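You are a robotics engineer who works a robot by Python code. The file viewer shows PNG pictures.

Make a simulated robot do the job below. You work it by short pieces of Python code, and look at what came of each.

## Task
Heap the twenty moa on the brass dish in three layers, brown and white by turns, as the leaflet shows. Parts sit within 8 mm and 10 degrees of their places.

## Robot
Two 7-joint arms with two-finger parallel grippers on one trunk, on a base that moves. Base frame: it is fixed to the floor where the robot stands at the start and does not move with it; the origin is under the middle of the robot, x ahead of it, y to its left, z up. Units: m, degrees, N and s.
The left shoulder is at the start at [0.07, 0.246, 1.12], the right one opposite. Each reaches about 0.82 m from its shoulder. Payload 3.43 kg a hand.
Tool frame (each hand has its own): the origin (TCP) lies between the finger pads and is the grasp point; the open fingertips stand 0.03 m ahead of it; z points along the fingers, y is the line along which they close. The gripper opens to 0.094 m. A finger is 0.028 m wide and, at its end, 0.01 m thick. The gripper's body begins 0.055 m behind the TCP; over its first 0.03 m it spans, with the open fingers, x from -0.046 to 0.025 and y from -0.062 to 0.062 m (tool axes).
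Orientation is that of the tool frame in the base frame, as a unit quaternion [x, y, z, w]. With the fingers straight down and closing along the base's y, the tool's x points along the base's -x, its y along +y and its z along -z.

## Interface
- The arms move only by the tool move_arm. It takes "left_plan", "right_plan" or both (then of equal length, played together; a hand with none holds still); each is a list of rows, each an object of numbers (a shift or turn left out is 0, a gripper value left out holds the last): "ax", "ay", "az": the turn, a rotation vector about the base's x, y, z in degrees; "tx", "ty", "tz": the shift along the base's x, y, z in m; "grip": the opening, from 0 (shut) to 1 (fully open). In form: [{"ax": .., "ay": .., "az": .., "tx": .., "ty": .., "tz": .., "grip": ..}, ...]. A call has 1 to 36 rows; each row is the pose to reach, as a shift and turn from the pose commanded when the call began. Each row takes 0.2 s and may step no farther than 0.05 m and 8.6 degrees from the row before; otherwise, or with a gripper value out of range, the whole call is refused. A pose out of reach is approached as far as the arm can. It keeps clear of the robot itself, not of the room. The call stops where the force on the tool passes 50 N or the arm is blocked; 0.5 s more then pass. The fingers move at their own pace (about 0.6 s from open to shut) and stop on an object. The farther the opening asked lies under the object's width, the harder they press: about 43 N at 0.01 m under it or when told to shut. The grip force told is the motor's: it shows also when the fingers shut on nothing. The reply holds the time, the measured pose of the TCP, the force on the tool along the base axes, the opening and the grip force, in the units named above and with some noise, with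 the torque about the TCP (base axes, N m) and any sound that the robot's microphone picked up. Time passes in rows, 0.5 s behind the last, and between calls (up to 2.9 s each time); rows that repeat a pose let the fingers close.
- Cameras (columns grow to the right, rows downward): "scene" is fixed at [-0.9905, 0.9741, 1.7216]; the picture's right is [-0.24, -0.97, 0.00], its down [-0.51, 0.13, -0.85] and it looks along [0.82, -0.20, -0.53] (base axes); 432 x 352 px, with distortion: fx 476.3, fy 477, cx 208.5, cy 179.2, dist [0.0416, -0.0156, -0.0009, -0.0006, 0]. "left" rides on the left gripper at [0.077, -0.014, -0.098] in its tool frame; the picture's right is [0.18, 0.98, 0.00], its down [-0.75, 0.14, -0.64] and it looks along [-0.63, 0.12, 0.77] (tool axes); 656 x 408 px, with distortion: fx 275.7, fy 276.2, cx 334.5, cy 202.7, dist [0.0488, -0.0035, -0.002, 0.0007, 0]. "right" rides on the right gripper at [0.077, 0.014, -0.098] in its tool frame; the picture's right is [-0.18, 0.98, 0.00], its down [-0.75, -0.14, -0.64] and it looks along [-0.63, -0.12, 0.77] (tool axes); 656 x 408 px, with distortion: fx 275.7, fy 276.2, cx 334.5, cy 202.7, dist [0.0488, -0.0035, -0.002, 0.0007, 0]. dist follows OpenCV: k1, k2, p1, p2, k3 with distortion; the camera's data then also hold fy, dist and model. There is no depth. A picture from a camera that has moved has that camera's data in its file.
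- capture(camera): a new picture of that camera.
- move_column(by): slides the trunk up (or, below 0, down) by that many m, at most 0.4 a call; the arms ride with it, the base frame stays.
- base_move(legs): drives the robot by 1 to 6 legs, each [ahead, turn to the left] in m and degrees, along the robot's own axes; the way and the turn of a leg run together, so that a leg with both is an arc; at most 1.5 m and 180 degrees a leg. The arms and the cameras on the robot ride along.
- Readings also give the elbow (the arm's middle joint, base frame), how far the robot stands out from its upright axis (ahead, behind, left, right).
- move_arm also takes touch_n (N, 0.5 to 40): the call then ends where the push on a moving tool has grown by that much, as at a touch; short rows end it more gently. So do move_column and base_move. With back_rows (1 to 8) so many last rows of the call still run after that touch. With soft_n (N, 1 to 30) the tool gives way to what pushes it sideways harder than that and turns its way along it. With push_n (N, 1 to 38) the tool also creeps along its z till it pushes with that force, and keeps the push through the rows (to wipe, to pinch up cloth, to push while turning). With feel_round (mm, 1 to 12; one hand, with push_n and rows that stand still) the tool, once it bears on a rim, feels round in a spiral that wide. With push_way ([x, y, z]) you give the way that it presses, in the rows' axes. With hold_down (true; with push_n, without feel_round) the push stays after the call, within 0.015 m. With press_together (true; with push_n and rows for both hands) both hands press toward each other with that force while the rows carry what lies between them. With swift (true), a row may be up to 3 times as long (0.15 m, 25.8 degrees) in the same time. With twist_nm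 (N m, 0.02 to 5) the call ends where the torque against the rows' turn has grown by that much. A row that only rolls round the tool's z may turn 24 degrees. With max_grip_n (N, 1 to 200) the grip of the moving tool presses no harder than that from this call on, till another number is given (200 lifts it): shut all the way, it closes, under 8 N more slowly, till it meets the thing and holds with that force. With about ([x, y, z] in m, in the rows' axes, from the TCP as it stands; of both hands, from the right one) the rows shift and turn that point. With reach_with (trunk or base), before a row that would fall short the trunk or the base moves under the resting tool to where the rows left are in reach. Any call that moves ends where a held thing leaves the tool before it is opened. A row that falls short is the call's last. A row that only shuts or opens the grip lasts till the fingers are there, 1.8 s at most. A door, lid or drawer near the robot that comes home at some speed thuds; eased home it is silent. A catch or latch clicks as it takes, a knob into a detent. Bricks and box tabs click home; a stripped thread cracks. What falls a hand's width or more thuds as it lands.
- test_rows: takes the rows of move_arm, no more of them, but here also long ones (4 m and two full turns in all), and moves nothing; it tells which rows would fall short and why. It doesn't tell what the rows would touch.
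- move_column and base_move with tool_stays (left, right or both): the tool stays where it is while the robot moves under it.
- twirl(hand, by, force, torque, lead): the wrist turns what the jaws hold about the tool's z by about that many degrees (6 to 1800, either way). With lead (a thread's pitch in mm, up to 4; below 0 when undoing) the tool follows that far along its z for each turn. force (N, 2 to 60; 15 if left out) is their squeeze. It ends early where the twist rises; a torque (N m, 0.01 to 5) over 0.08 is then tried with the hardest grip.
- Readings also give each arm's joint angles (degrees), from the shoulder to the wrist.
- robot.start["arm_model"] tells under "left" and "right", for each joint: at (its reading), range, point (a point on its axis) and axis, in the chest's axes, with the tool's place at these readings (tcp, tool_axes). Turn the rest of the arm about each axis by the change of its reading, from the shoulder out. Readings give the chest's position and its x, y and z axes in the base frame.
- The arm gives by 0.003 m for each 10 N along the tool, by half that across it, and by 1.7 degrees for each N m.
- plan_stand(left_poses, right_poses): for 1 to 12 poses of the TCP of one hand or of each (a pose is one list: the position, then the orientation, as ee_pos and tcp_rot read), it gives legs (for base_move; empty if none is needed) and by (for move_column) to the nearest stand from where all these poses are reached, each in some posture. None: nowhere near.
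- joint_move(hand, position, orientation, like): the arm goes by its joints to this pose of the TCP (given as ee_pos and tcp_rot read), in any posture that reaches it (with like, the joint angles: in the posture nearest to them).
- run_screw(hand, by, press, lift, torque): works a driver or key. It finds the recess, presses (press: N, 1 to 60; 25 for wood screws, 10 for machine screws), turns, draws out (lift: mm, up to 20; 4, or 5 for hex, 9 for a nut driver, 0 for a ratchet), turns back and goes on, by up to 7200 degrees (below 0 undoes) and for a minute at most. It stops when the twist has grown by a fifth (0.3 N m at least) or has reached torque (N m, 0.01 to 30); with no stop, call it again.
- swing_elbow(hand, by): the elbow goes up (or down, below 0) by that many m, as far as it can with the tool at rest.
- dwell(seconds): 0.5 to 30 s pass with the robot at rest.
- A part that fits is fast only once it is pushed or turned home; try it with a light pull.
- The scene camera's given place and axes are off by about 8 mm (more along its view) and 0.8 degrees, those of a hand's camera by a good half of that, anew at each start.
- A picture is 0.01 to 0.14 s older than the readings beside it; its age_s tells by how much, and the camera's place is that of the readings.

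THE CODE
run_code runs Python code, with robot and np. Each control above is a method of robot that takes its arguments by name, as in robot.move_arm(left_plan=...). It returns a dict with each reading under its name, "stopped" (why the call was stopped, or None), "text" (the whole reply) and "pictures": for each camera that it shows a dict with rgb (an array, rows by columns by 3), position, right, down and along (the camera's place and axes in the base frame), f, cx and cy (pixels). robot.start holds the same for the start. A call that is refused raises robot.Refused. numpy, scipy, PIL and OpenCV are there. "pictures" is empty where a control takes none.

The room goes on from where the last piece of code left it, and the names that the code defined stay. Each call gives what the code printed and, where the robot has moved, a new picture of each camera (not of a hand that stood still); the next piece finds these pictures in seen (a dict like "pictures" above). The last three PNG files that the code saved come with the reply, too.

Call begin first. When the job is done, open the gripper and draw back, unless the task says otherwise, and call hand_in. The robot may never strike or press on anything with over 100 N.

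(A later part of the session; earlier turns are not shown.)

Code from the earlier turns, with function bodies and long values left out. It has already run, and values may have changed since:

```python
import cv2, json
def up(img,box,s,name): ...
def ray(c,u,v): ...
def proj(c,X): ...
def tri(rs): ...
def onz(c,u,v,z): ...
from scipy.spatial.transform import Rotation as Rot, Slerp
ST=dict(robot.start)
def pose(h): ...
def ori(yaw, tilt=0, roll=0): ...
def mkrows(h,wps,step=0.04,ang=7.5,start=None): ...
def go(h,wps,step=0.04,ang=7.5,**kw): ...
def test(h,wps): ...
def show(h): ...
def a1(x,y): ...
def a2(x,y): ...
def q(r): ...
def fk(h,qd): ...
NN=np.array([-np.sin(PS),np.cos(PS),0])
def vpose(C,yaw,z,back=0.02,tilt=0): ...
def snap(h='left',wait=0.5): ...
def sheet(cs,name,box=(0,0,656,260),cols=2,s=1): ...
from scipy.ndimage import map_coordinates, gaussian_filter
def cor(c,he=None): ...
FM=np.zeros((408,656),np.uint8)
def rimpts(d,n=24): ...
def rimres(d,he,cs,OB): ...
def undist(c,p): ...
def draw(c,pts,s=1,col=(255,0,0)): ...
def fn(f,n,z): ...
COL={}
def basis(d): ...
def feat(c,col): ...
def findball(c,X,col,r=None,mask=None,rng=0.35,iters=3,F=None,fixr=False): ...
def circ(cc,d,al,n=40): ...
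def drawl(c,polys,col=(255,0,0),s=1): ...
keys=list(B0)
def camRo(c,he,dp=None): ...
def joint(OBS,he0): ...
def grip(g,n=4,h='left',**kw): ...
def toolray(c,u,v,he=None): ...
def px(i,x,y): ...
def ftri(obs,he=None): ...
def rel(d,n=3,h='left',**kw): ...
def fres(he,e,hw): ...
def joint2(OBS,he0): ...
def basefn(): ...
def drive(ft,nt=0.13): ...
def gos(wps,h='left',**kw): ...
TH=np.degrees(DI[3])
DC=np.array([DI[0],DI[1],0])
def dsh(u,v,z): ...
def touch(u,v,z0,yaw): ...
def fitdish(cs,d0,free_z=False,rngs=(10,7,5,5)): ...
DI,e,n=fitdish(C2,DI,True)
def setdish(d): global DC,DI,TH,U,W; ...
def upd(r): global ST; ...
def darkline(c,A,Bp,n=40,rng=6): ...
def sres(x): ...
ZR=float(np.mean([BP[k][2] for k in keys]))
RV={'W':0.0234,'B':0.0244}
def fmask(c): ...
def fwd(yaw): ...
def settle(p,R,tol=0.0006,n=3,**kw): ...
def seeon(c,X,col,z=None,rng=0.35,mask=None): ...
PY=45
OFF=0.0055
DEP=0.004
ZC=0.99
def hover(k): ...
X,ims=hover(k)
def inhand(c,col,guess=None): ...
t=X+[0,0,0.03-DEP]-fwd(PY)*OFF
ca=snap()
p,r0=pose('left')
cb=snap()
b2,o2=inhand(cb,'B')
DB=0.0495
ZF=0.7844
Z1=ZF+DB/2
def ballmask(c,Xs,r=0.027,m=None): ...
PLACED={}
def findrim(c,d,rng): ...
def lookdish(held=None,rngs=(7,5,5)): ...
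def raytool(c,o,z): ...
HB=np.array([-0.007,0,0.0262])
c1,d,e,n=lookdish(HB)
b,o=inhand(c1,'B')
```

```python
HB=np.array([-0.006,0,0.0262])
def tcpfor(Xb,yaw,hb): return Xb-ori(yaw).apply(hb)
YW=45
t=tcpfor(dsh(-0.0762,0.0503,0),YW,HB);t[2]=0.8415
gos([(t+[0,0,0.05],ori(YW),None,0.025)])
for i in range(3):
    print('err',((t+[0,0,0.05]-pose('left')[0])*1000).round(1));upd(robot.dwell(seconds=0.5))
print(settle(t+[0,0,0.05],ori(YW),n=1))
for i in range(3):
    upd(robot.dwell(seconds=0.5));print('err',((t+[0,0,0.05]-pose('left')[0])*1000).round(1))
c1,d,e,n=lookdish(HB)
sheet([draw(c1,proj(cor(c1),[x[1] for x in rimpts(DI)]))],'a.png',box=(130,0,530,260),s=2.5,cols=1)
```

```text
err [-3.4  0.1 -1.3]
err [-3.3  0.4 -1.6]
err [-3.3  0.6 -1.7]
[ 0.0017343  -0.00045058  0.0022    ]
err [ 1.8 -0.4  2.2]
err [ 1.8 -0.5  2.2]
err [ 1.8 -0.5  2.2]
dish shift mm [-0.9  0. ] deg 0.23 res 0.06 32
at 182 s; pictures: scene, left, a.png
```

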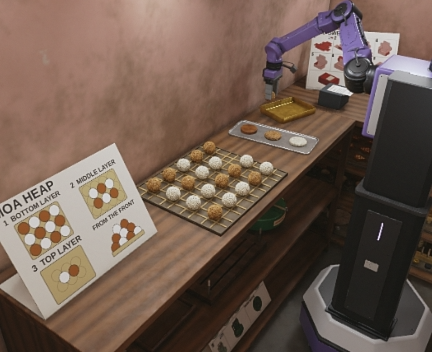

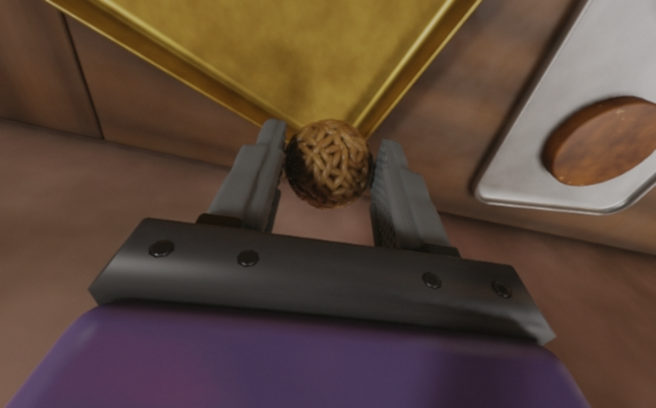

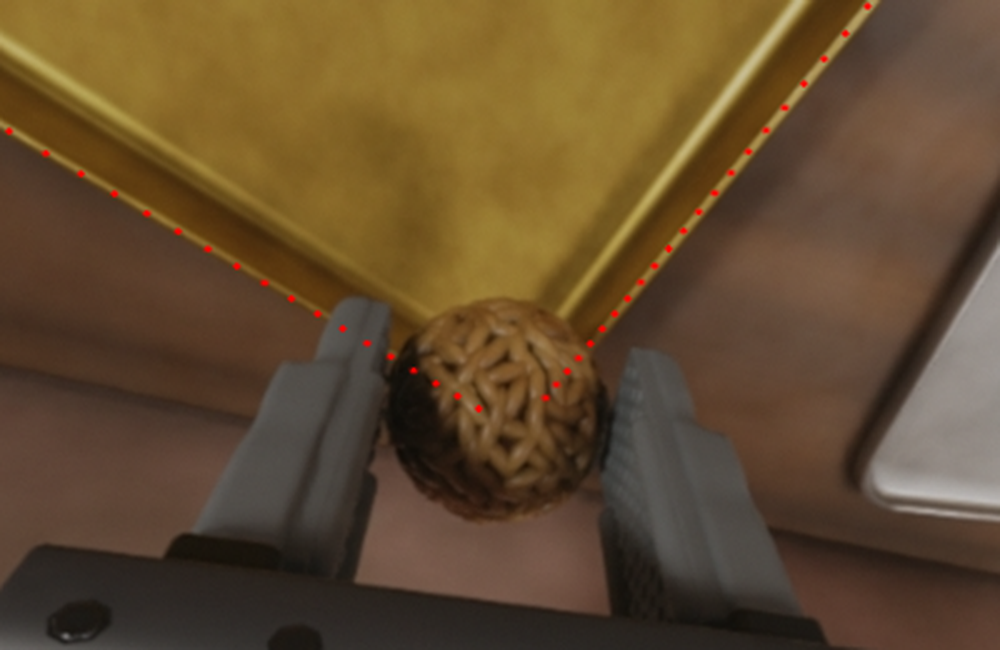

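```python
p0=pose('left')[0];cm=np.zeros(3)
for d in [(1,0,0),(1,0,0),(1,0,0),(-1,0,0),(-1,0,0),(-1,0,0),(0,0,0),(0,0,1),(0,0,1),(0,0,1),(0,0,-1),(0,0,-1),(0,0,-1),(0,1,0),(0,1,0),(0,-1,0),(0,-1,0),(0,0,-5),(0,0,-5),(0,0,10)]:
    cm+=d;r=rel(np.array(d)/1000,n=3);print(d,'meas-cmd',((pose('left')[0]-p0)*1000-cm).round(1),r['chest position'])
```

```text
(1, 0, 0) meas-cmd [ 0.1 -1.6 -1.3] [0.1998, -0.0227, 1.1283]
(1, 0, 0) meas-cmd [-1.8  0.3  1.5] [0.1997, -0.0228, 1.1283]
(1, 0, 0) meas-cmd [ 0.9 -0.1  3.2] [0.1997, -0.0228, 1.1283]
(-1, 0, 0) meas-cmd [-0.5 -0.9  2.8] [0.1997, -0.0228, 1.1283]
(-1, 0, 0) meas-cmd [0.6 0.4 1.9] [0.1997, -0.0228, 1.1283]
(-1, 0, 0) meas-cmd [-0.3 -0.2  2.1] [0.1997, -0.0228, 1.1283]
(0, 0, 0) meas-cmd [-0.3 -0.2  2.2] [0.1997, -0.0228, 1.1283]
(0, 0, 1) meas-cmd [-0.4 -0.1  1.2] [0.1997, -0.0228, 1.1283]
(0, 0, 1) meas-cmd [-1.   0.1  2. ] [0.1997, -0.0227, 1.1283]
(0, 0, 1) meas-cmd [-1.   0.1  1. ] [0.1997, -0.0228, 1.1283]
(0, 0, -1) meas-cmd [ 1.6 -0.1  1. ] [0.1997, -0.0228, 1.1283]
(0, 0, -1) meas-cmd [2.5 0.6 0.8] [0.1998, -0.0227, 1.1283]
(0, 0, -1) meas-cmd [2.7 0.6 1.5] [0.1997, -0.0228, 1.1283]
(0, 1, 0) meas-cmd [1.4 0.1 0.6] [0.1997, -0.0227, 1.1283]
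(0, 1, 0) meas-cmd [-0.1  1.5  1. ] [0.1996, -0.0229, 1.1275]
(0, -1, 0) meas-cmd [ 1.6  0.8 -0.1] [0.1995, -0.023, 1.1276]
(0, -1, 0) meas-cmd [0.6 0.4 2.6] [0.1994, -0.0229, 1.1276]
(0, 0, -5) meas-cmd [ 1.3 -1.   2.4] [0.1996, -0.0229, 1.1276]
(0, 0, -5) meas-cmd [-0.7  0.1  1.7] [0.1996, -0.0228, 1.1276]
(0, 0, 10) meas-cmd [-0.4 -1.7  2.7] [0.1992, -0.023, 1.1276]
at 196 s; pictures: scene
```

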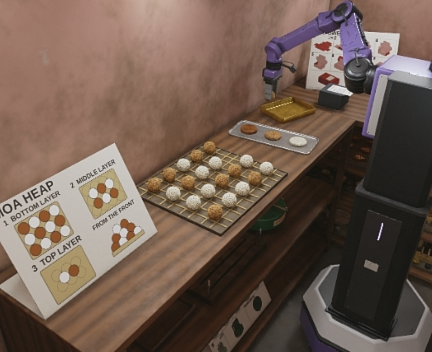

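```python
out=[]
for d in [(1,0,0),(-1,0,0),(0,1,0),(0,-1,0),(0,0,-1),(0,0,1),(-1,-1,0),(1,1,0),(1,-1,0),(-1,1,0)]:
    cm+=d;r=rel(np.array(d)/1000,n=2)
    c=snap();c['mask']=ballmask(c,[c['tcp'][0]+c['tcp'][1].apply(HB)]);dd,e,n=fitdish([c],DI,False,(5,))
    u=np.array([np.cos(dd[3]),np.sin(dd[3])]);v=np.array([-u[1],u[0]]);cr=dd[:2]-0.09*u+0.065*v
    print(d,'meas-cmd',((pose('left')[0]-p0)*1000-cm).round(1),'corner seen',((cr-dsh(-0.09,0.065,0)[:2])*1000).round(1))
```

```text
(1, 0, 0) meas-cmd [0.1 0.2 2.5] corner seen [-1.  -0.1]
(-1, 0, 0) meas-cmd [-0.7 -0.4  2.7] corner seen [ 0.7 -0.8]
(0, 1, 0) meas-cmd [ 0.2 -0.3  1.2] corner seen [-1.2 -1. ]
(0, -1, 0) meas-cmd [ 0.8 -0.5  3. ] corner seen [1.3 0.2]
(0, 0, -1) meas-cmd [-0.6 -0.7  1.9] corner seen [ 0.2 -0.8]
(0, 0, 1) meas-cmd [-0.4 -0.7  1.7] corner seen [0.4 0.7]
(-1, -1, 0) meas-cmd [-0.8 -0.6  2. ] corner seen [0.2 0.4]
(1, 1, 0) meas-cmd [-0.8  0.6  1.1] corner seen [-0.5 -0.5]
(1, -1, 0) meas-cmd [-0.6  0.6  2.9] corner seen [0.4 0.8]
(-1, 1, 0) meas-cmd [0.2 0.  1.5] corner seen [ 0.5 -0.1]
at 207 s; pictures: scene
```

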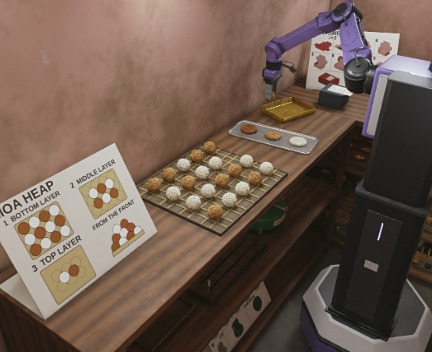

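```python
CMD=[p0+cm/1000+np.array([0,-0.0001,0.0019]),pose('left')[1]]
def play(rows,**kw):
    r=upd(robot.move_arm(left_plan=rows,**kw));l=rows[-1];p,R=pose('left')
    pc=CMD[0]+np.array([l.get('tx',0),l.get('ty',0),l.get('tz',0)]);Rc=Rot.from_rotvec(np.radians([l.get('ax',0),l.get('ay',0),l.get('az',0)]))*CMD[1]
    moved=np.linalg.norm(pc-CMD[0])>1e-4
    if r['stopped'] or np.linalg.norm(p-pc)>0.006:
        if not r['stopped']: print('off command by',((p-pc)*1000).round(1))
        CMD[0],CMD[1]=p,R
    else:
        K=0.2 if moved else 0.0
        CMD[0]=pc+K*(p-pc);CMD[1]=Rot.from_rotvec(K*(R*Rc.inv()).as_rotvec())*Rc
    return r
def go(h,wps,step=0.04,ang=7.5,**kw):
    rows=mkrows(h,wps,step,ang,start=tuple(CMD) if h=='left' else None);assert len(rows)<=36,len(rows)
    return play(rows,**kw) if h=='left' else upd(robot.move_arm(right_plan=rows,**kw))
def rel(d,n=2,**kw): return play([dict(tx=float(d[0]),ty=float(d[1]),tz=float(d[2]))]*n,**kw)
def ride(fun):
    p,R=pose('left');e=CMD[0]-p;eR=CMD[1]*R.inv();out=fun();p,R=pose('left');CMD[0]=p+e;CMD[1]=eR*R;return out
_drive=drive
def drive(ft,nt=0.13): ride(lambda:_drive(ft,nt))
def settle(p,R,tol=0.0011,n=5,w=(1,1,1),**kw):
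    for i in range(n):
        e=p-pose('left')[0]
        if np.linalg.norm(e*np.array(w))<tol: break
        assert np.linalg.norm(e)<0.008,e
        d=(p-CMD[0])+0.35*e
        if np.linalg.norm(d)<0.0005: d=e/np.linalg.norm(e)*0.0005
        r=rel(d,**kw)
        if r['stopped']: break
    return ((p-pose('left')[0])*1000).round(1)
go('left',[(t+[0,0,0.025],ori(YW),None,0.012)]);print(settle(t+[0,0,0.025],ori(YW),w=(1,1,0.3)))
r=go('left',[(t+[0,0,0.001],ori(YW),None,0.003)],touch_n=2.5);show('left');print((t-pose('left')[0])*1000)
c1,d,e,n=lookdish(HB);print(ST['left_mean force'])
sheet([draw(c1,proj(cor(c1),[x[1] for x in rimpts(DI)]))],'a.png',box=(130,0,530,260),s=2.5,cols=1)
```

```text
[-0.1  0.2 -0.1]
left [0.9022 0.2183 0.8417] ypr [45.1 -0.2  0.2] F [0.3, 0.3, -0.6] w 0.049 7.3 [119.4, 30.4, -58.7, 86.0, 68.4, -59.1, 14.6]
[-1.06569909 -0.05058265 -0.2       ]
dish shift mm [ 1.1 -1.1] deg 0.4 res 0.14 24
[0.02, -0.35, -0.14]
at 212 s; pictures: scene, left, a.png
```

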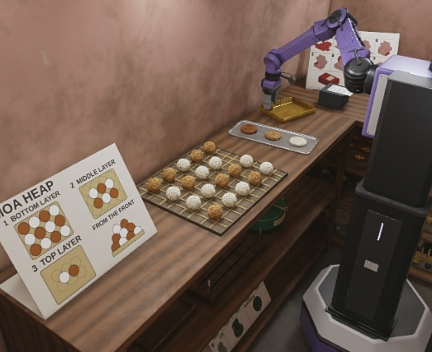

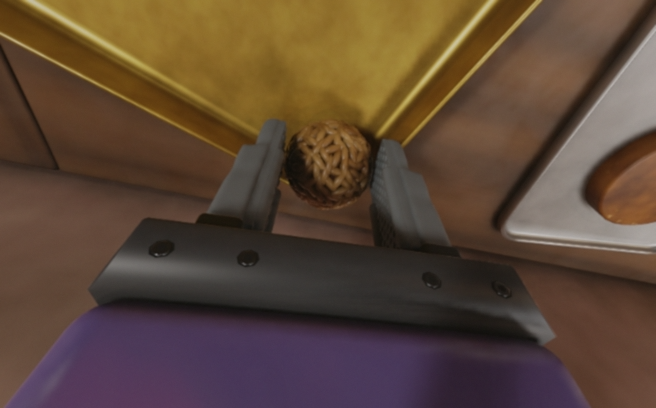

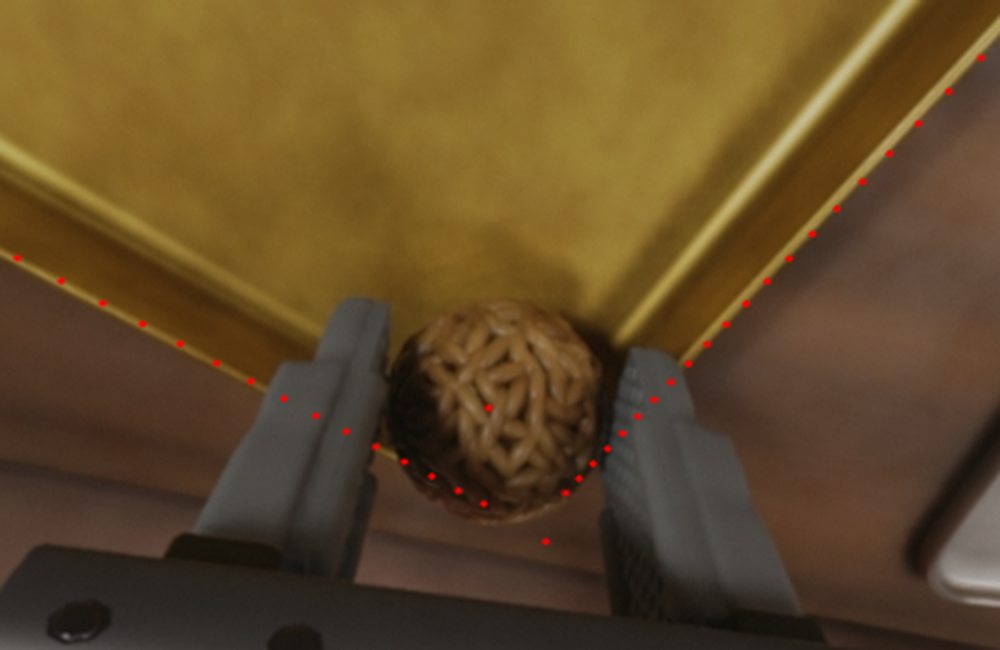

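```python
grip(0.59,n=4);ca=snap();show('left')
p=CMD[0].copy()
go('left',[(p+[0,0,0.015],ori(YW),None,0.005),(p+[0,0,0.05],ori(YW),None,0.018)]);cb=snap()
gos([vpose(DC,45,0.96,0.02)+(1.0,)]);cc_=snap()
sheet([ca,cb,cc_],'a.png',box=(180,40,480,260),s=2,cols=3)
```

```text
left [0.9024 0.2184 0.8421] ypr [45.2  0.4 -0.1] F [-0.8, 0.2, -0.9] w 0.056 0.0 [119.6, 30.8, -58.7, 85.7, 68.4, -59.6, 14.7]
at 217 s; pictures: scene, left, a.png
```

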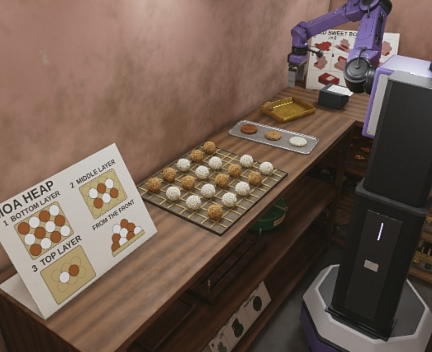

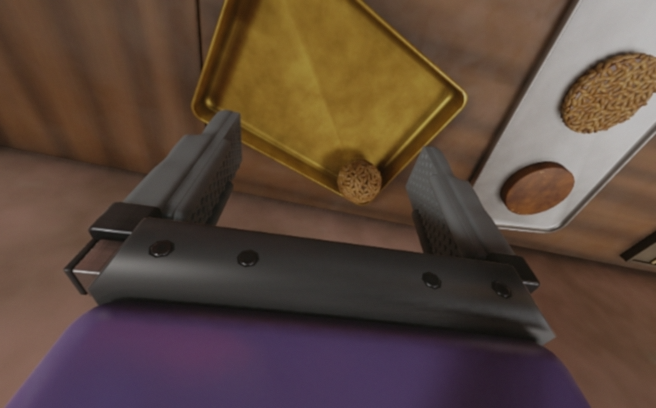

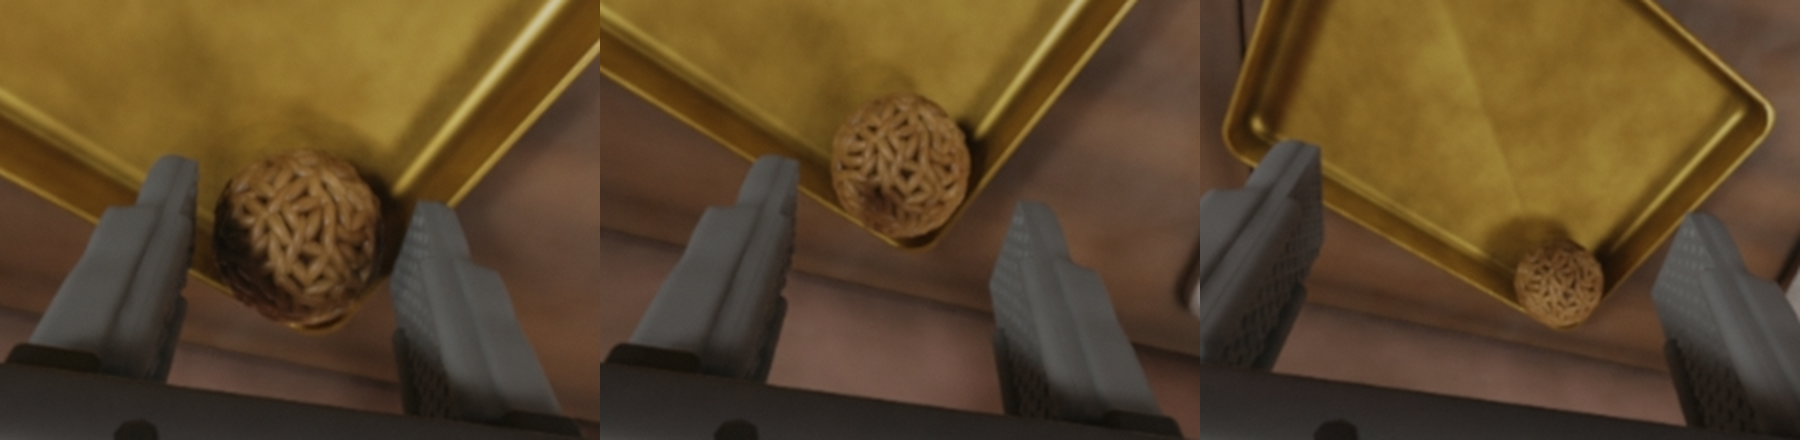

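```python
def feats(c):
    if 'F' in c: return c['F']
    im=c['rgb'].astype(float)+6;L=np.log(im.sum(2));g=lambda a,s:gaussian_filter(a,s)
    s=im.sum(2);tx=np.sqrt(g((g(L,0.5)-g(L,1.3))**2,1.0))
    c['F']=np.stack([g(L,0.7)*1.6,g(im[...,1]/s,0.7)*28,g(im[...,2]/s,0.7)*14,np.minimum(tx,0.04)*22],-1);return c['F']
def find2(c,X,occ=(),rng=0.008,r=0.0243,mask=None):
    cc=cor(c);o=cc['position'];F=feats(c);M=ballmask(c,occ,r=0.0255) if mask is None else mask
    d=X-o;ds=np.linalg.norm(d);d=d/ds
    if d@cc['along']<0.5: return None
    a,b=basis(d);ta=np.tan(np.arcsin(r/ds));N=181;ext=(r+rng+0.006)/r*ta;g=np.linspace(-ext,ext,N);px_=g[1]-g[0]
    uv=proj(cc,o+(d+g[None,:,None]*a+g[:,None,None]*b).reshape(-1,3)).reshape(N,N,2).astype(np.float32)
    Fp=cv2.remap(F.astype(np.float32),uv[...,0],uv[...,1],cv2.INTER_LINEAR,borderMode=cv2.BORDER_REPLICATE)
    Mp=cv2.remap(M,uv[...,0],uv[...,1],cv2.INTER_NEAREST,borderMode=cv2.BORDER_CONSTANT,borderValue=1)
    Rp=ta/px_;mm=Rp/(r*1000);Fp=cv2.GaussianBlur(Fp,(0,0),0.9*mm);K=int(rng*1000*mm);gi=np.arange(-K,K+1);c0=(N-1)/2
    tot=np.zeros((2*K+1,2*K+1));n=0
    for ph in np.linspace(0,2*np.pi,64,endpoint=False):
        e=np.array([np.cos(ph),np.sin(ph)]);q=c0+e*Rp
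        if Mp[int(round(q[1])),int(round(q[0]))] or Mp[int(round(q[1]+e[1]*2*mm)),int(round(q[0]+e[0]*2*mm))]: continue
        def S_(rr):
            x=np.float32(c0+e[0]*rr+gi[None,:]+0*gi[:,None]);y=np.float32(c0+e[1]*rr+gi[:,None]+0*gi[None,:]);return cv2.remap(Fp,x,y,cv2.INTER_LINEAR)
        df=S_(Rp-1.3*mm)-S_(Rp+1.3*mm);df[...,3]=np.maximum(df[...,3],0)
        v=np.linalg.norm(df,axis=2);tot+=v/(v+0.8);n+=1
    if n<20: return None
    tot=cv2.GaussianBlur(tot/n,(0,0),0.4*mm);iy,ix=np.unravel_index(tot.argmax(),tot.shape)
    dn=d+gi[ix]*px_*a+gi[iy]*px_*b;dn/=np.linalg.norm(dn)
    return dict(o=o,d=dn,al=np.arctan(ta),n=n,sc=float(tot.max()),edge=bool(max(abs(gi[ix]),abs(gi[iy]))>=K))
def atz(o,z): return o['o']+o['d']*(z-o['o'][2])/o['d'][2]
def uvz(X,d=None):
    d=DI if d is None else d;u=np.array([np.cos(d[3]),np.sin(d[3])]);v=np.array([-u[1],u[0]]);return np.array([(X[:2]-d[:2])@u,(X[:2]-d[:2])@v,X[2]])
X0=dsh(-0.077,0.051,Z1);ims=[];rs=[]
for c in (ca,cb,cc_):
    o=find2(c,X0);print((uvz(atz(o,Z1))*1000).round(1),o['n'],o['sc']);ims.append(drawl(c,[circ(cor(c),o['d'],o['al'])]));rs.append((o['o'],o['d']))
print(uvz(tri(rs)[0]))
sheet(ims,'a.png',box=(230,60,430,230),s=3,cols=3)
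```

```text
[-75.5  51.9 809.2] 57 0.4750167872890349
[-77.1  50.4 809.2] 64 0.4717042031477194
[-75.1  52.1 809.2] 64 0.4047888508710115
[-0.07667808  0.05252405  0.80687485]
at 217 s; pictures: a.png
```

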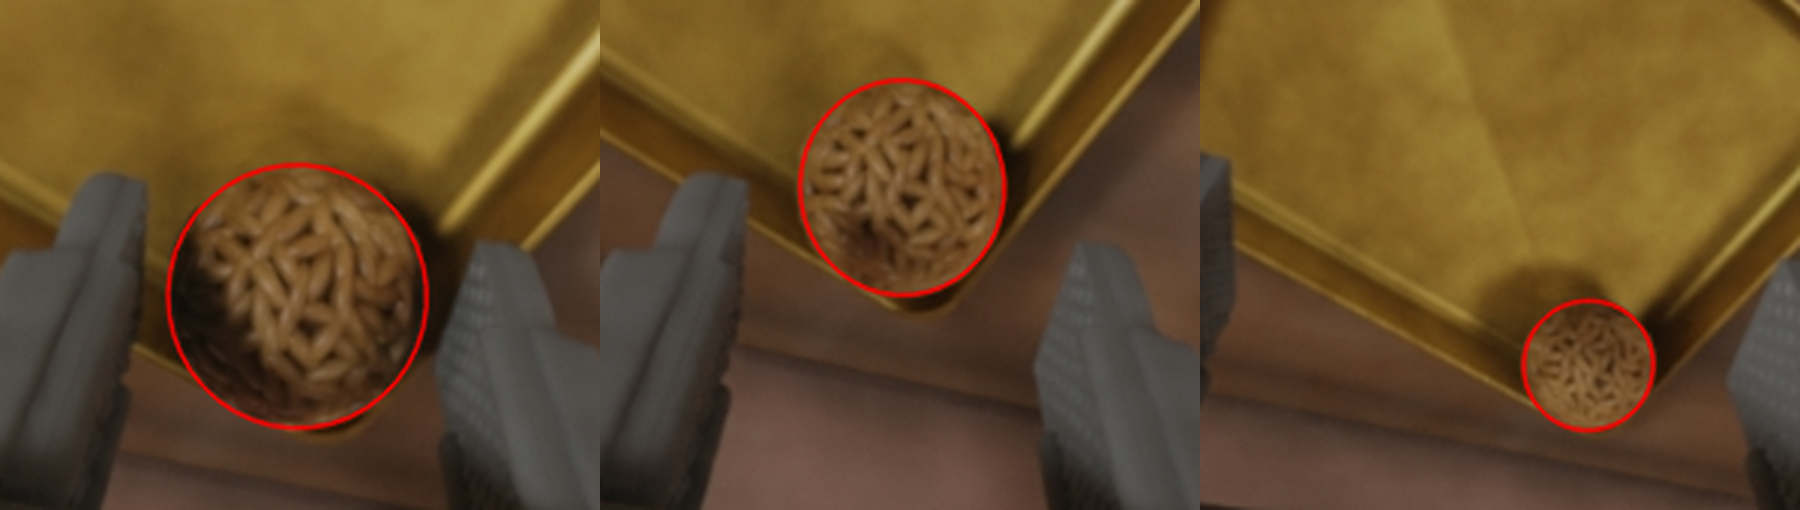

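```python
PIT=0.0518;DZ=np.sqrt(DB**2-PIT**2/2);print(DZ)
def nominal(cell):
    l,c_,r_=cell;return np.array([(c_-(3-l)/2)*PIT,(r_-(2-l)/2)*PIT,Z1+l*DZ])
def colour(cell):
    l,c_,r_=cell
    return 'BW'[(c_+r_)%2] if l<2 else 'WB'[c_]
PLACED[(0,0,2)]=dict(uv=np.array([-0.076,0.0515,Z1]),X=dsh(-0.076,0.0515,Z1))
LEFT=[k for k in keys if k!=(0,2)]
HELD={}
def nextball(col):
    return sorted([k for k in LEFT if COL[k]==col],key=lambda k:(k[0],k[1]))[0]
def fetch(col):
    k=nextball(col);X,ims=hover(k)
    t=X+[0,0,0.03-DEP]-fwd(PY)*OFF
    go('left',[(t+[0,0,0.02],ori(PY),None,0.015),(t,ori(PY),None,0.007)]);e=settle(t,ori(PY))
    grip(0.0,n=9,max_grip_n=4);c=snap();p,r=c['tcp'];zt=p[2]-ZR
    w=ST['left_grip_width'];assert 0.046<w<0.052,w
    o=find2(c,p+r.apply([-OFF,0,zt]),rng=0.006);h0=raytool(c,o,zt)
    p=CMD[0].copy()
    go('left',[(p+[0,0,0.012],None,None,0.004),(p+[0,0,0.06],None,None,0.016),(np.r_[p[:2]-NN[:2]*max(0.01,p@NN-0.75),ZC],None,None,0.03)])
    c2=snap();p,r=c2['tcp'];o2=find2(c2,p+r.apply([-OFF,0,zt]),rng=0.006);h1=raytool(c2,o2,zt)
    print('settle',e,'w',w,ST['left_grip_width'],'in hand',(h0*1000).round(1),(h1*1000).round(1),round(o2['sc'],2))
    assert ST['left_grip_width']>0.046
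    LEFT.remove(k);HELD.update(col=col,hb=np.array([(h0[0]+h1[0])/2,0,zt]),k=k)
    return [drawl(c,[circ(cor(c),o['d'],o['al'])]),drawl(c2,[circ(cor(c2),o2['d'],o2['al'])])]
def clearance(t,yaw,w=0.056):
    R=ori(yaw);out=[]
    for cell,b in PLACED.items():
        q=R.inv().apply(b['X']-t)
        for sg in(-1,1):
            for lo,hi in(((-0.014,w/2,0),(0.014,w/2+0.01,0.03)),((-0.014,w/2,-0.055),(0.014,w/2+0.016,0.012))):
                qq=q*np.array([1,sg,1]);out.append((np.linalg.norm(qq-np.clip(qq,lo,hi))-DB/2,cell))
    wall=0.903-max((t+R.apply([x,y,0]))@NN for x,y in((-0.046,0.062),(-0.046,-0.062),(0.11,0.03),(0.11,-0.05)))
    m=min(out);return round(m[0]*1000,1),m[1],'wall',round(wall*1000)
def refresh(d):
    setdish(d)
    for b in PLACED.values(): b['X']=dsh(*b['uv'])
def approach(cell,yaw,uv,dz):
    assert colour(cell)==HELD['col']
    drive(0.15);hb=HELD['hb']
    if ST['left_elbow'][2]<1.25: ride(lambda:upd(robot.swing_elbow(hand='left',by=1.32-ST['left_elbow'][2])))
    gos([(np.r_[vpose(DC,yaw,0,0.0)[0][:2],ZC],ori(yaw))])
    c1,d,e,n=lookdish(hb)
    assert np.linalg.norm((d-DI)[:2])<0.004 and abs(d[3]-DI[3])<0.025 and n>15,'dish?'
    t=tcpfor(dsh(uv[0],uv[1],0),yaw,hb);t[2]=uv[2]+hb[2]+dz
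    cl=clearance(t,yaw);print('target',t.round(4),'clear',cl);assert cl[0]>0.8 and cl[3]>4
    gos([(t+[0,0,0.085],ori(yaw),None,0.03),(t+[0,0,0.05],ori(yaw),None,0.02)]);print(settle(t+[0,0,0.05],ori(yaw),w=(1,1,0.3)))
    return t
def lower(t,yaw,tn=2.5):
    r=go('left',[(t+[0,0,0.025],ori(yaw),None,0.008),(t,ori(yaw),None,0.003)],touch_n=tn)
    c=snap();print('at release, error',((c['tcp'][0]-t)*1000).round(1),'F',ST['left_mean force']);return c,r['stopped']
def release(cell,uv,yaw,g=0.575):
    grip(g,n=4);ca=snap();p=CMD[0].copy()
    go('left',[(p+[0,0,0.02],ori(yaw),None,0.005),(p+[0,0,0.06],ori(yaw),None,0.02)])
    PLACED[cell]=dict(uv=np.array(uv),X=dsh(*uv));HELD.clear();return ca
def measure(c,cells=None,rng=0.007):
    c['mask']=ballmask(c,[v['X'] for v in PLACED.values()]);d,e,n=fitdish([c],DI,False,(7,5,5))
    if n<20 or e>0.6: print('poor rim',n,e);d=DI
    u=np.array([np.cos(d[3]),np.sin(d[3]),0]);v=np.array([-u[1],u[0],0]);Xs={k:np.r_[d[:2],b['uv'][2]]+u*b['uv'][0]+v*b['uv'][1] for k,b in PLACED.items()}
    o0=cor(c)['position'];res={};pl=[]
    for k in (cells or PLACED):
        X=Xs[k];occ=[Y for kk,Y in Xs.items() if kk!=k and np.linalg.norm(Y-o0)<np.linalg.norm(X-o0)-0.004]
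        o=find2(c,X,occ,rng=rng)
        if o and o['n']>=24: res[k]=(uvz(atz(o,X[2]),d),o);pl.append(circ(cor(c),o['d'],o['al']))
    return d,res,draw(drawl(c,pl,(0,255,0)),proj(cor(c),[x[1] for x in rimpts(d,8)]))
def survey(views=((66,0.97,0.025),(21,0.97,0.03)),rng=0.007):
    out=[]
    for y,z,bk in views:
        p=CMD[0];gos([(np.r_[p[:2],max(p[2],z)],None,1.0),vpose(DC,y,z,bk)+(1.0,)]);out.append(measure(snap(),rng=rng))
    d=np.mean([o[0] for o in out],0);print('dish shift',((d-DI)[:2]*1000).round(1),round(np.degrees(d[3]-DI[3]),2))
    for k,b in PLACED.items():
        m=[o[1][k] for o in out if k in o[1] and not o[1][k][1]['edge']]
        if m: b['uv']=np.mean([x[0] for x in m],0)
        print(k,colour(k),'off',((b['uv']-nominal(k))[:2]*1000).round(1),[(tuple(float(z) for z in ((x[0]-nominal(k))[:2]*1000).round(1)),round(x[1]['sc'],2)) for x in m])
    refresh(DI+(d-DI)*(0.4 if np.linalg.norm((d-DI)[:2])<0.002 else 1.0))
    return [o[2] for o in out]
ims=fetch('W');sheet(ims,'a.png',box=(200,60,460,260),s=2)
```

```text
0.03329609586723345
base [-0.371  0.134  0.   ]
off command by [-2.4  3.  -8.4]
(0, 0) W prior [0.3922 0.4096 0.8143] seen [0.3925 0.4096 0.8143] 54 (array([0.3928, 0.4112, 0.8143]), 50, 'by size', array([0.3928, 0.4112, 0.8143]))
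settle [ 0.9 -0.3 -0.6] w 0.049 0.049 in hand [-5.  -0.1 26.7] [-3.   0.9 26.7] 0.43
at 237 s; pictures: scene, right, left, a.png
```

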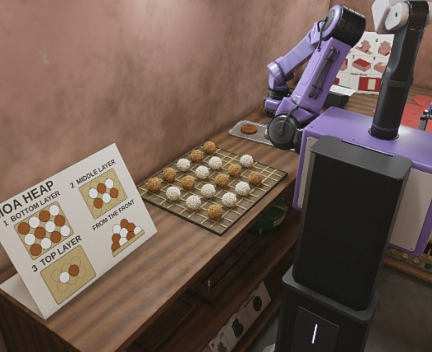

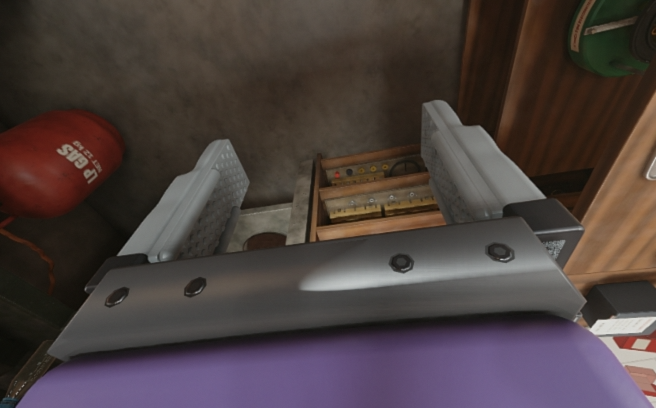

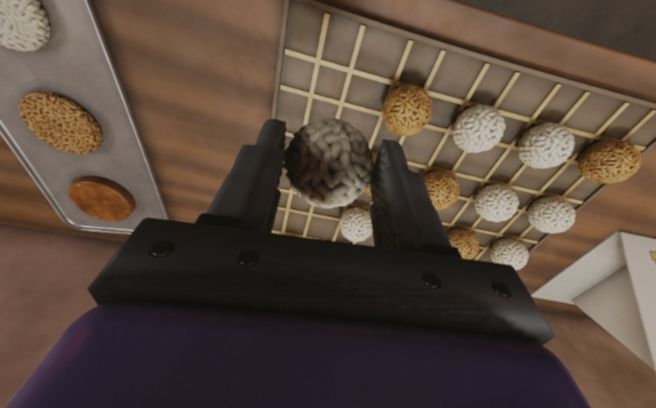

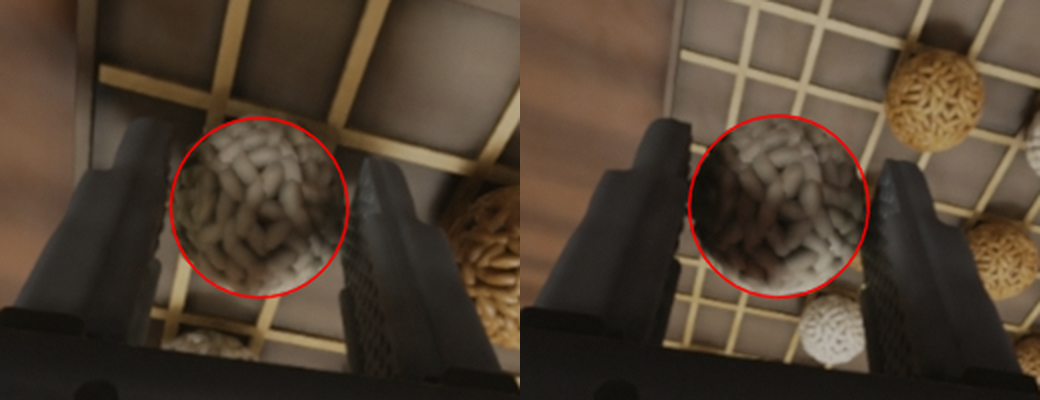

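```python
find2.__defaults__=((),0.008,0.024,None)
HELD['hb'][0]=-0.0047
cell=(0,1,2);YW=TH+135;uv=(-0.0255,0.0506,Z1)
t=approach(cell,YW,uv,0.0058)
c,st=lower(t,YW);sheet([draw(c,proj(cor(c),[x[1] for x in rimpts(DI)]))],'a.png',box=(130,0,530,260),s=2.5,cols=1)
```

```text
base [0.136 0.136 0.   ]
dish shift mm [0.7 1. ] deg 0.15 res 0.01 30
target [0.9222 0.1711 0.8416] clear (np.float64(2.4), (0, 0, 2), 'wall', 29)
[ 0.1 -0.6 -1.6]
at release, error [1.  0.5 1.4] F [0.39, -0.03, 0.35]
at 248 s; pictures: scene, right, left, a.png
```

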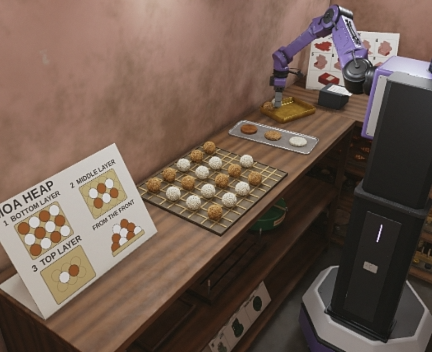

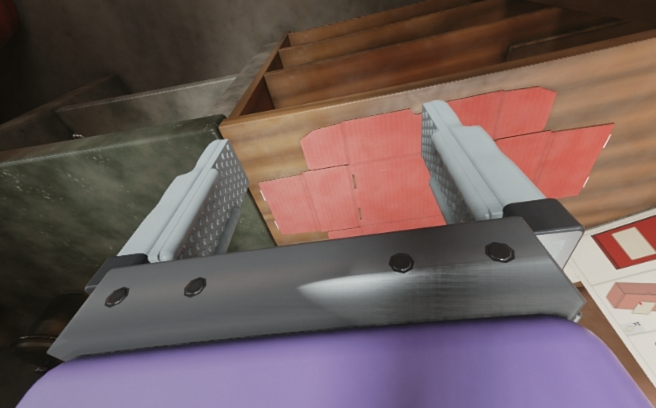

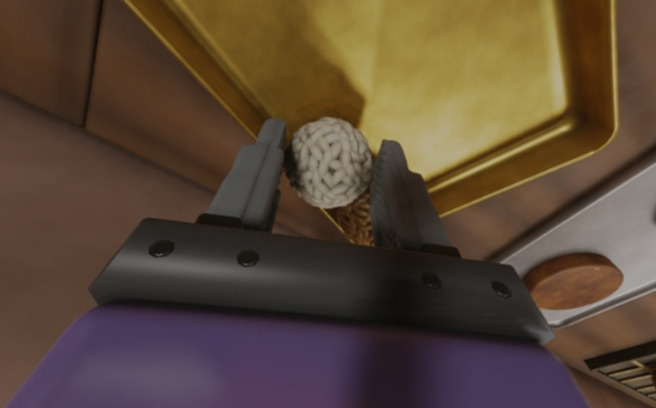

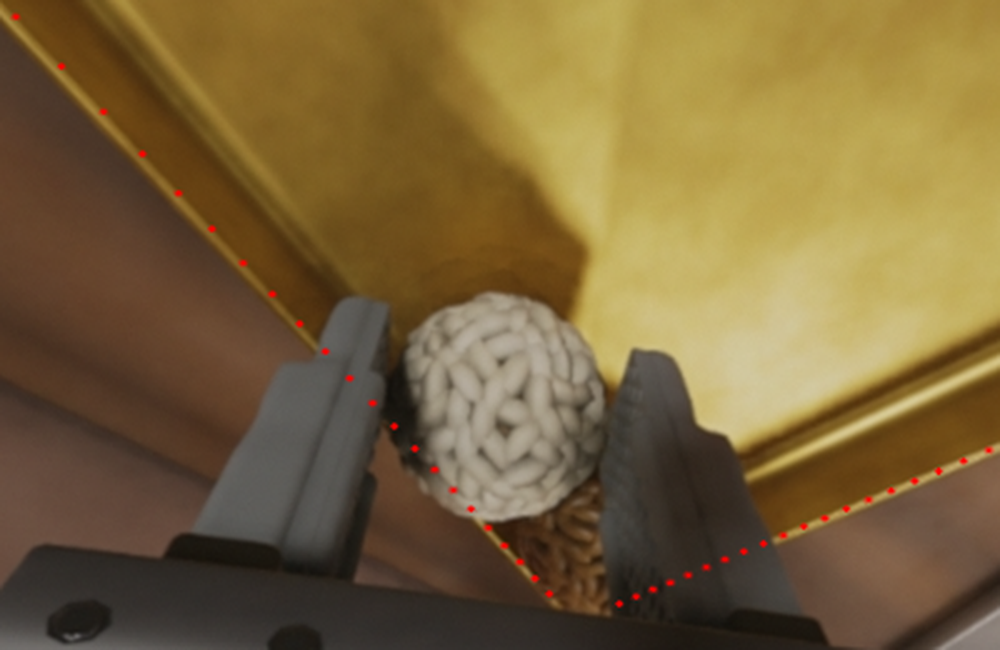

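```python
ca=release(cell,uv,YW);ims=survey();sheet([ca]+ims,'a.png',box=(170,0,490,240),s=1.8,cols=3)
```

```text
dish shift [0.4 0.4] 0.08
(0, 0, 2) B off [ 0.5 -0.4] [((-0.9, 0.5), 0.38), ((1.8, -1.4), 0.41)]
(0, 1, 2) W off [ 5.4 -4.9] [((5.5, -4.9), 0.6), ((5.4, -5.0), 0.59)]
at 256 s; pictures: scene, left, a.png
```

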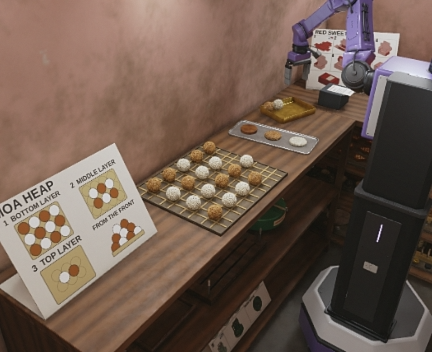

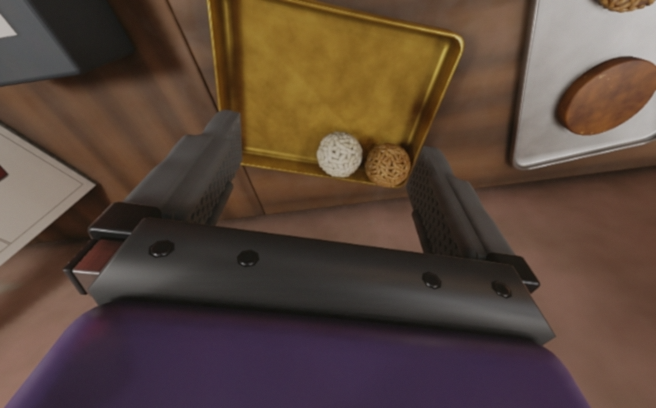

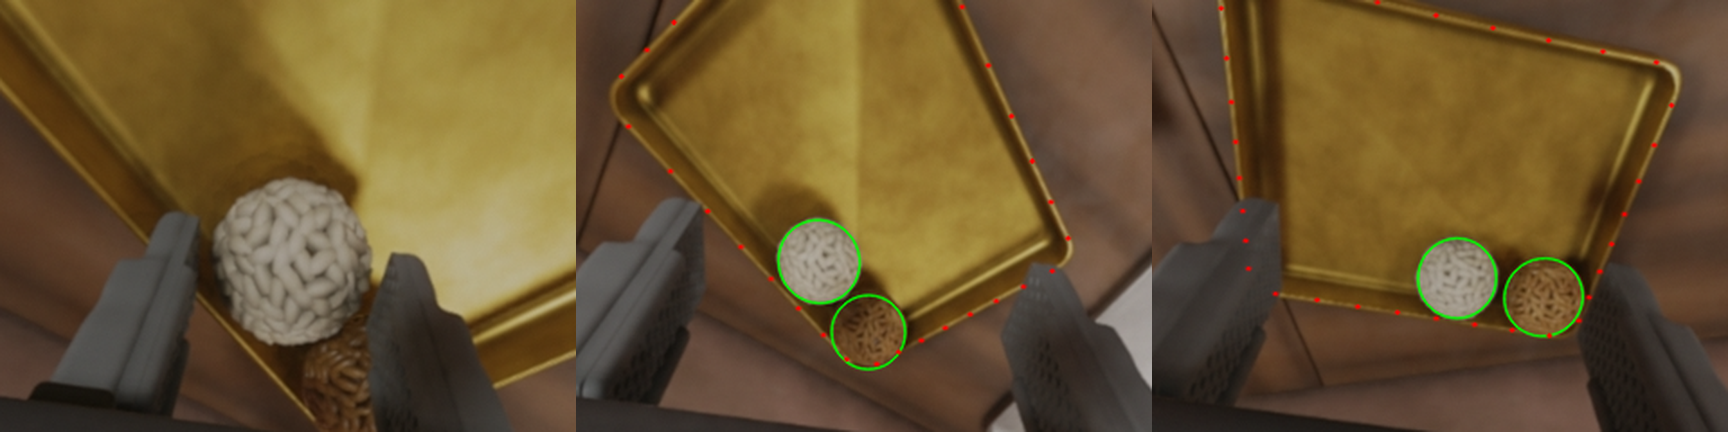

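```python
def nudge(cell,uvt,ztip=None,extra=0.0,gap=0.006,yaw=None):
    b=PLACED[cell];X=b['X'];T=dsh(uvt[0],uvt[1],X[2]);dv=T-X;dv/=np.linalg.norm(dv)
    hd=np.degrees(np.arctan2(dv[1],dv[0]))
    if yaw is not None: hd=yaw;dv=fwd(yaw)
    yw=hd if -60<=hd<=120 else (hd+180 if hd<-60 else hd-180)
    z=(X[2]-0.007 if ztip is None else ztip)+0.03;ds=DB/2+0.0135
    s=np.r_[(X-dv*(ds+gap))[:2],z];e=np.r_[(X+dv*((T-X)@dv)-dv*(ds-extra))[:2],z]
    print('nudge yaw',round(yw,1),'by',round((T-X)@dv*1000,1),'clear',clearance(s,yw,0.002))
    assert clearance(s,yw,0.002)[0]>1.5
    p=CMD[0];gos([(np.r_[p[:2],max(p[2],0.95)],None),(np.r_[s[:2],max(0.93,z+0.06)],ori(yw),0.02)]);grip(0.02,n=2)
    go('left',[(s+[0,0,0.035],ori(yw),None,0.02)])
    r=go('left',[(s,ori(yw),None,0.005)],touch_n=3);assert not r['stopped']
    settle(s,ori(yw),tol=0.0015)
    r=go('left',[(e,ori(yw),None,0.0015)],touch_n=2.5);c=snap();print('end error',((c['tcp'][0]-e)*1000).round(1),ST['left_mean force'])
    go('left',[(s,ori(yw),None,0.002),(s+[0,0,0.06],ori(yw),None,0.015)])
    b['uv']=np.array([uvt[0],uvt[1],X[2]]);b['X']=T
    return c
c=nudge(cell,(-0.0259,0.0518));ims=survey();sheet([c]+ims,'a.png',box=(170,0,490,240),s=1.8,cols=3)
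```

```text
nudge yaw 69.3 by 7.3 clear (np.float64(5.5), (0, 1, 2), 'wall', 67)
end error [ 0.3 -0.5 -0.2] [-0.44, 0.24, 0.14]
dish shift [0.8 0.2] 0.29
(0, 0, 2) B off [0.7 0. ] [((-0.9, 1.2), 0.37), ((2.3, -1.1), 0.41)]
(0, 1, 2) W off [0.2 0. ] [((0.0, 0.0), 0.6), ((0.4, 0.1), 0.59)]
at 274 s; pictures: scene, a.png
```

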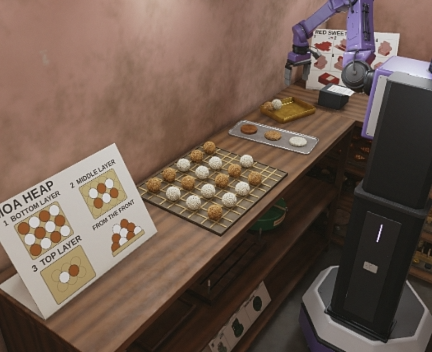

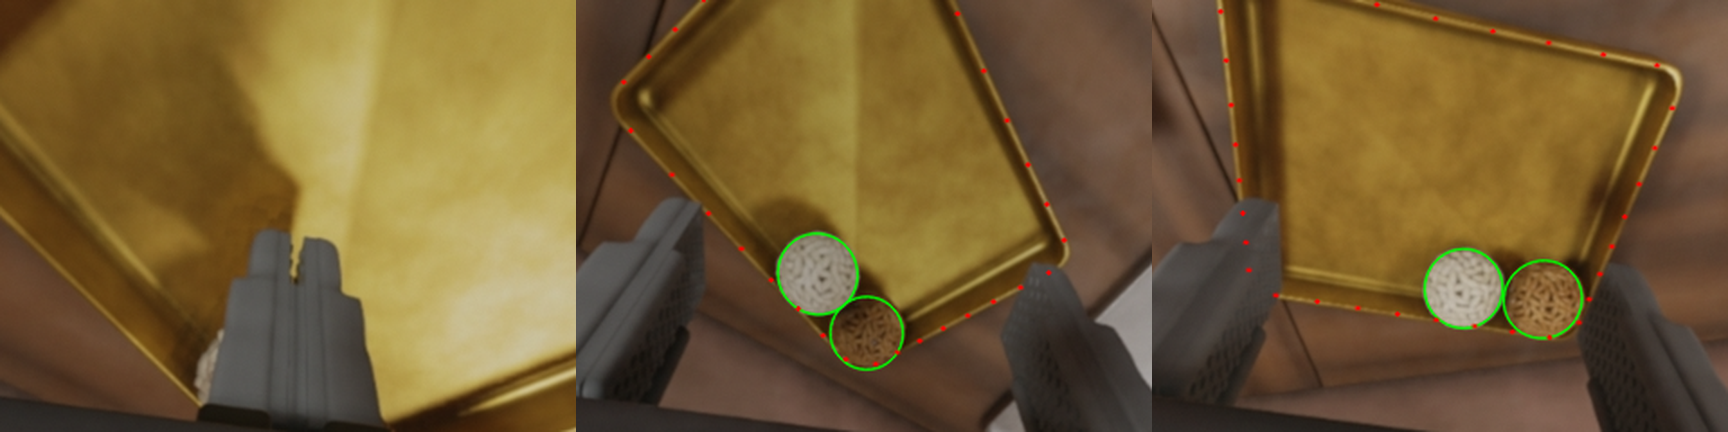

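```python
def cycle(cell,uv,dz,yaw=None,views=None):
    i0=fetch(colour(cell));yaw=TH+135 if yaw is None else yaw
    t=approach(cell,yaw,uv,dz);c,st=lower(t,yaw)
    if st or ST['left_mean force'][2]>1.5:
        print('contact on the way down; holding');sheet([i0[1],c],'a.png',box=(170,0,490,240),s=1.8,cols=2);return t
    ca=release(cell,uv,yaw);ims=survey() if views is None else survey(views)
    sheet([i0[1],c,ca]+ims,'a.png',box=(170,0,490,240),s=1.5,cols=3);return t
t=cycle((0,2,2),(0.0262,0.0500,Z1),0.0050)
```

```text
base [-0.342  0.134 -0.7  ]
(0, 3) B prior [0.5852 0.5748 0.8143] seen [0.5829 0.5764 0.8143] 68 (array([0.5826, 0.5763, 0.8143]), 62, 'by size', array([0.582 , 0.5754, 0.8167]))
settle [-0.2  0.5 -0.1] w 0.0491 0.0491 in hand [-8.1 -0.9 25.9] [-7.4  0.7 25.9] 0.54
base [ 0.137  0.133 -0.3  ]
dish shift mm [ 0.5 -1.1] deg 0.06 res 0.01 31
target [0.9397 0.1203 0.84  ] clear (np.float64(7.0), (0, 1, 2), 'wall', 50)
[ 0.6 -0.1  0.1]
at release, error [0.6 1.3 0.2] F [-0.21, 0.58, 0.81]
dish shift [ 1.5 -1. ] -0.0
(0, 0, 2) B off [-0.3 -1.5] [((-1.9, -0.1), 0.37), ((1.4, -3.0), 0.41)]
(0, 1, 2) W off [-0.9 -1.3] [((-1.0, -1.0), 0.6), ((-0.7, -1.6), 0.6)]
(0, 2, 2) B off [-2.  -2.2] [((-2.2, -2.4), 0.42), ((-1.8, -2.0), 0.4)]
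at 309 s; pictures: scene, right, a.png
```

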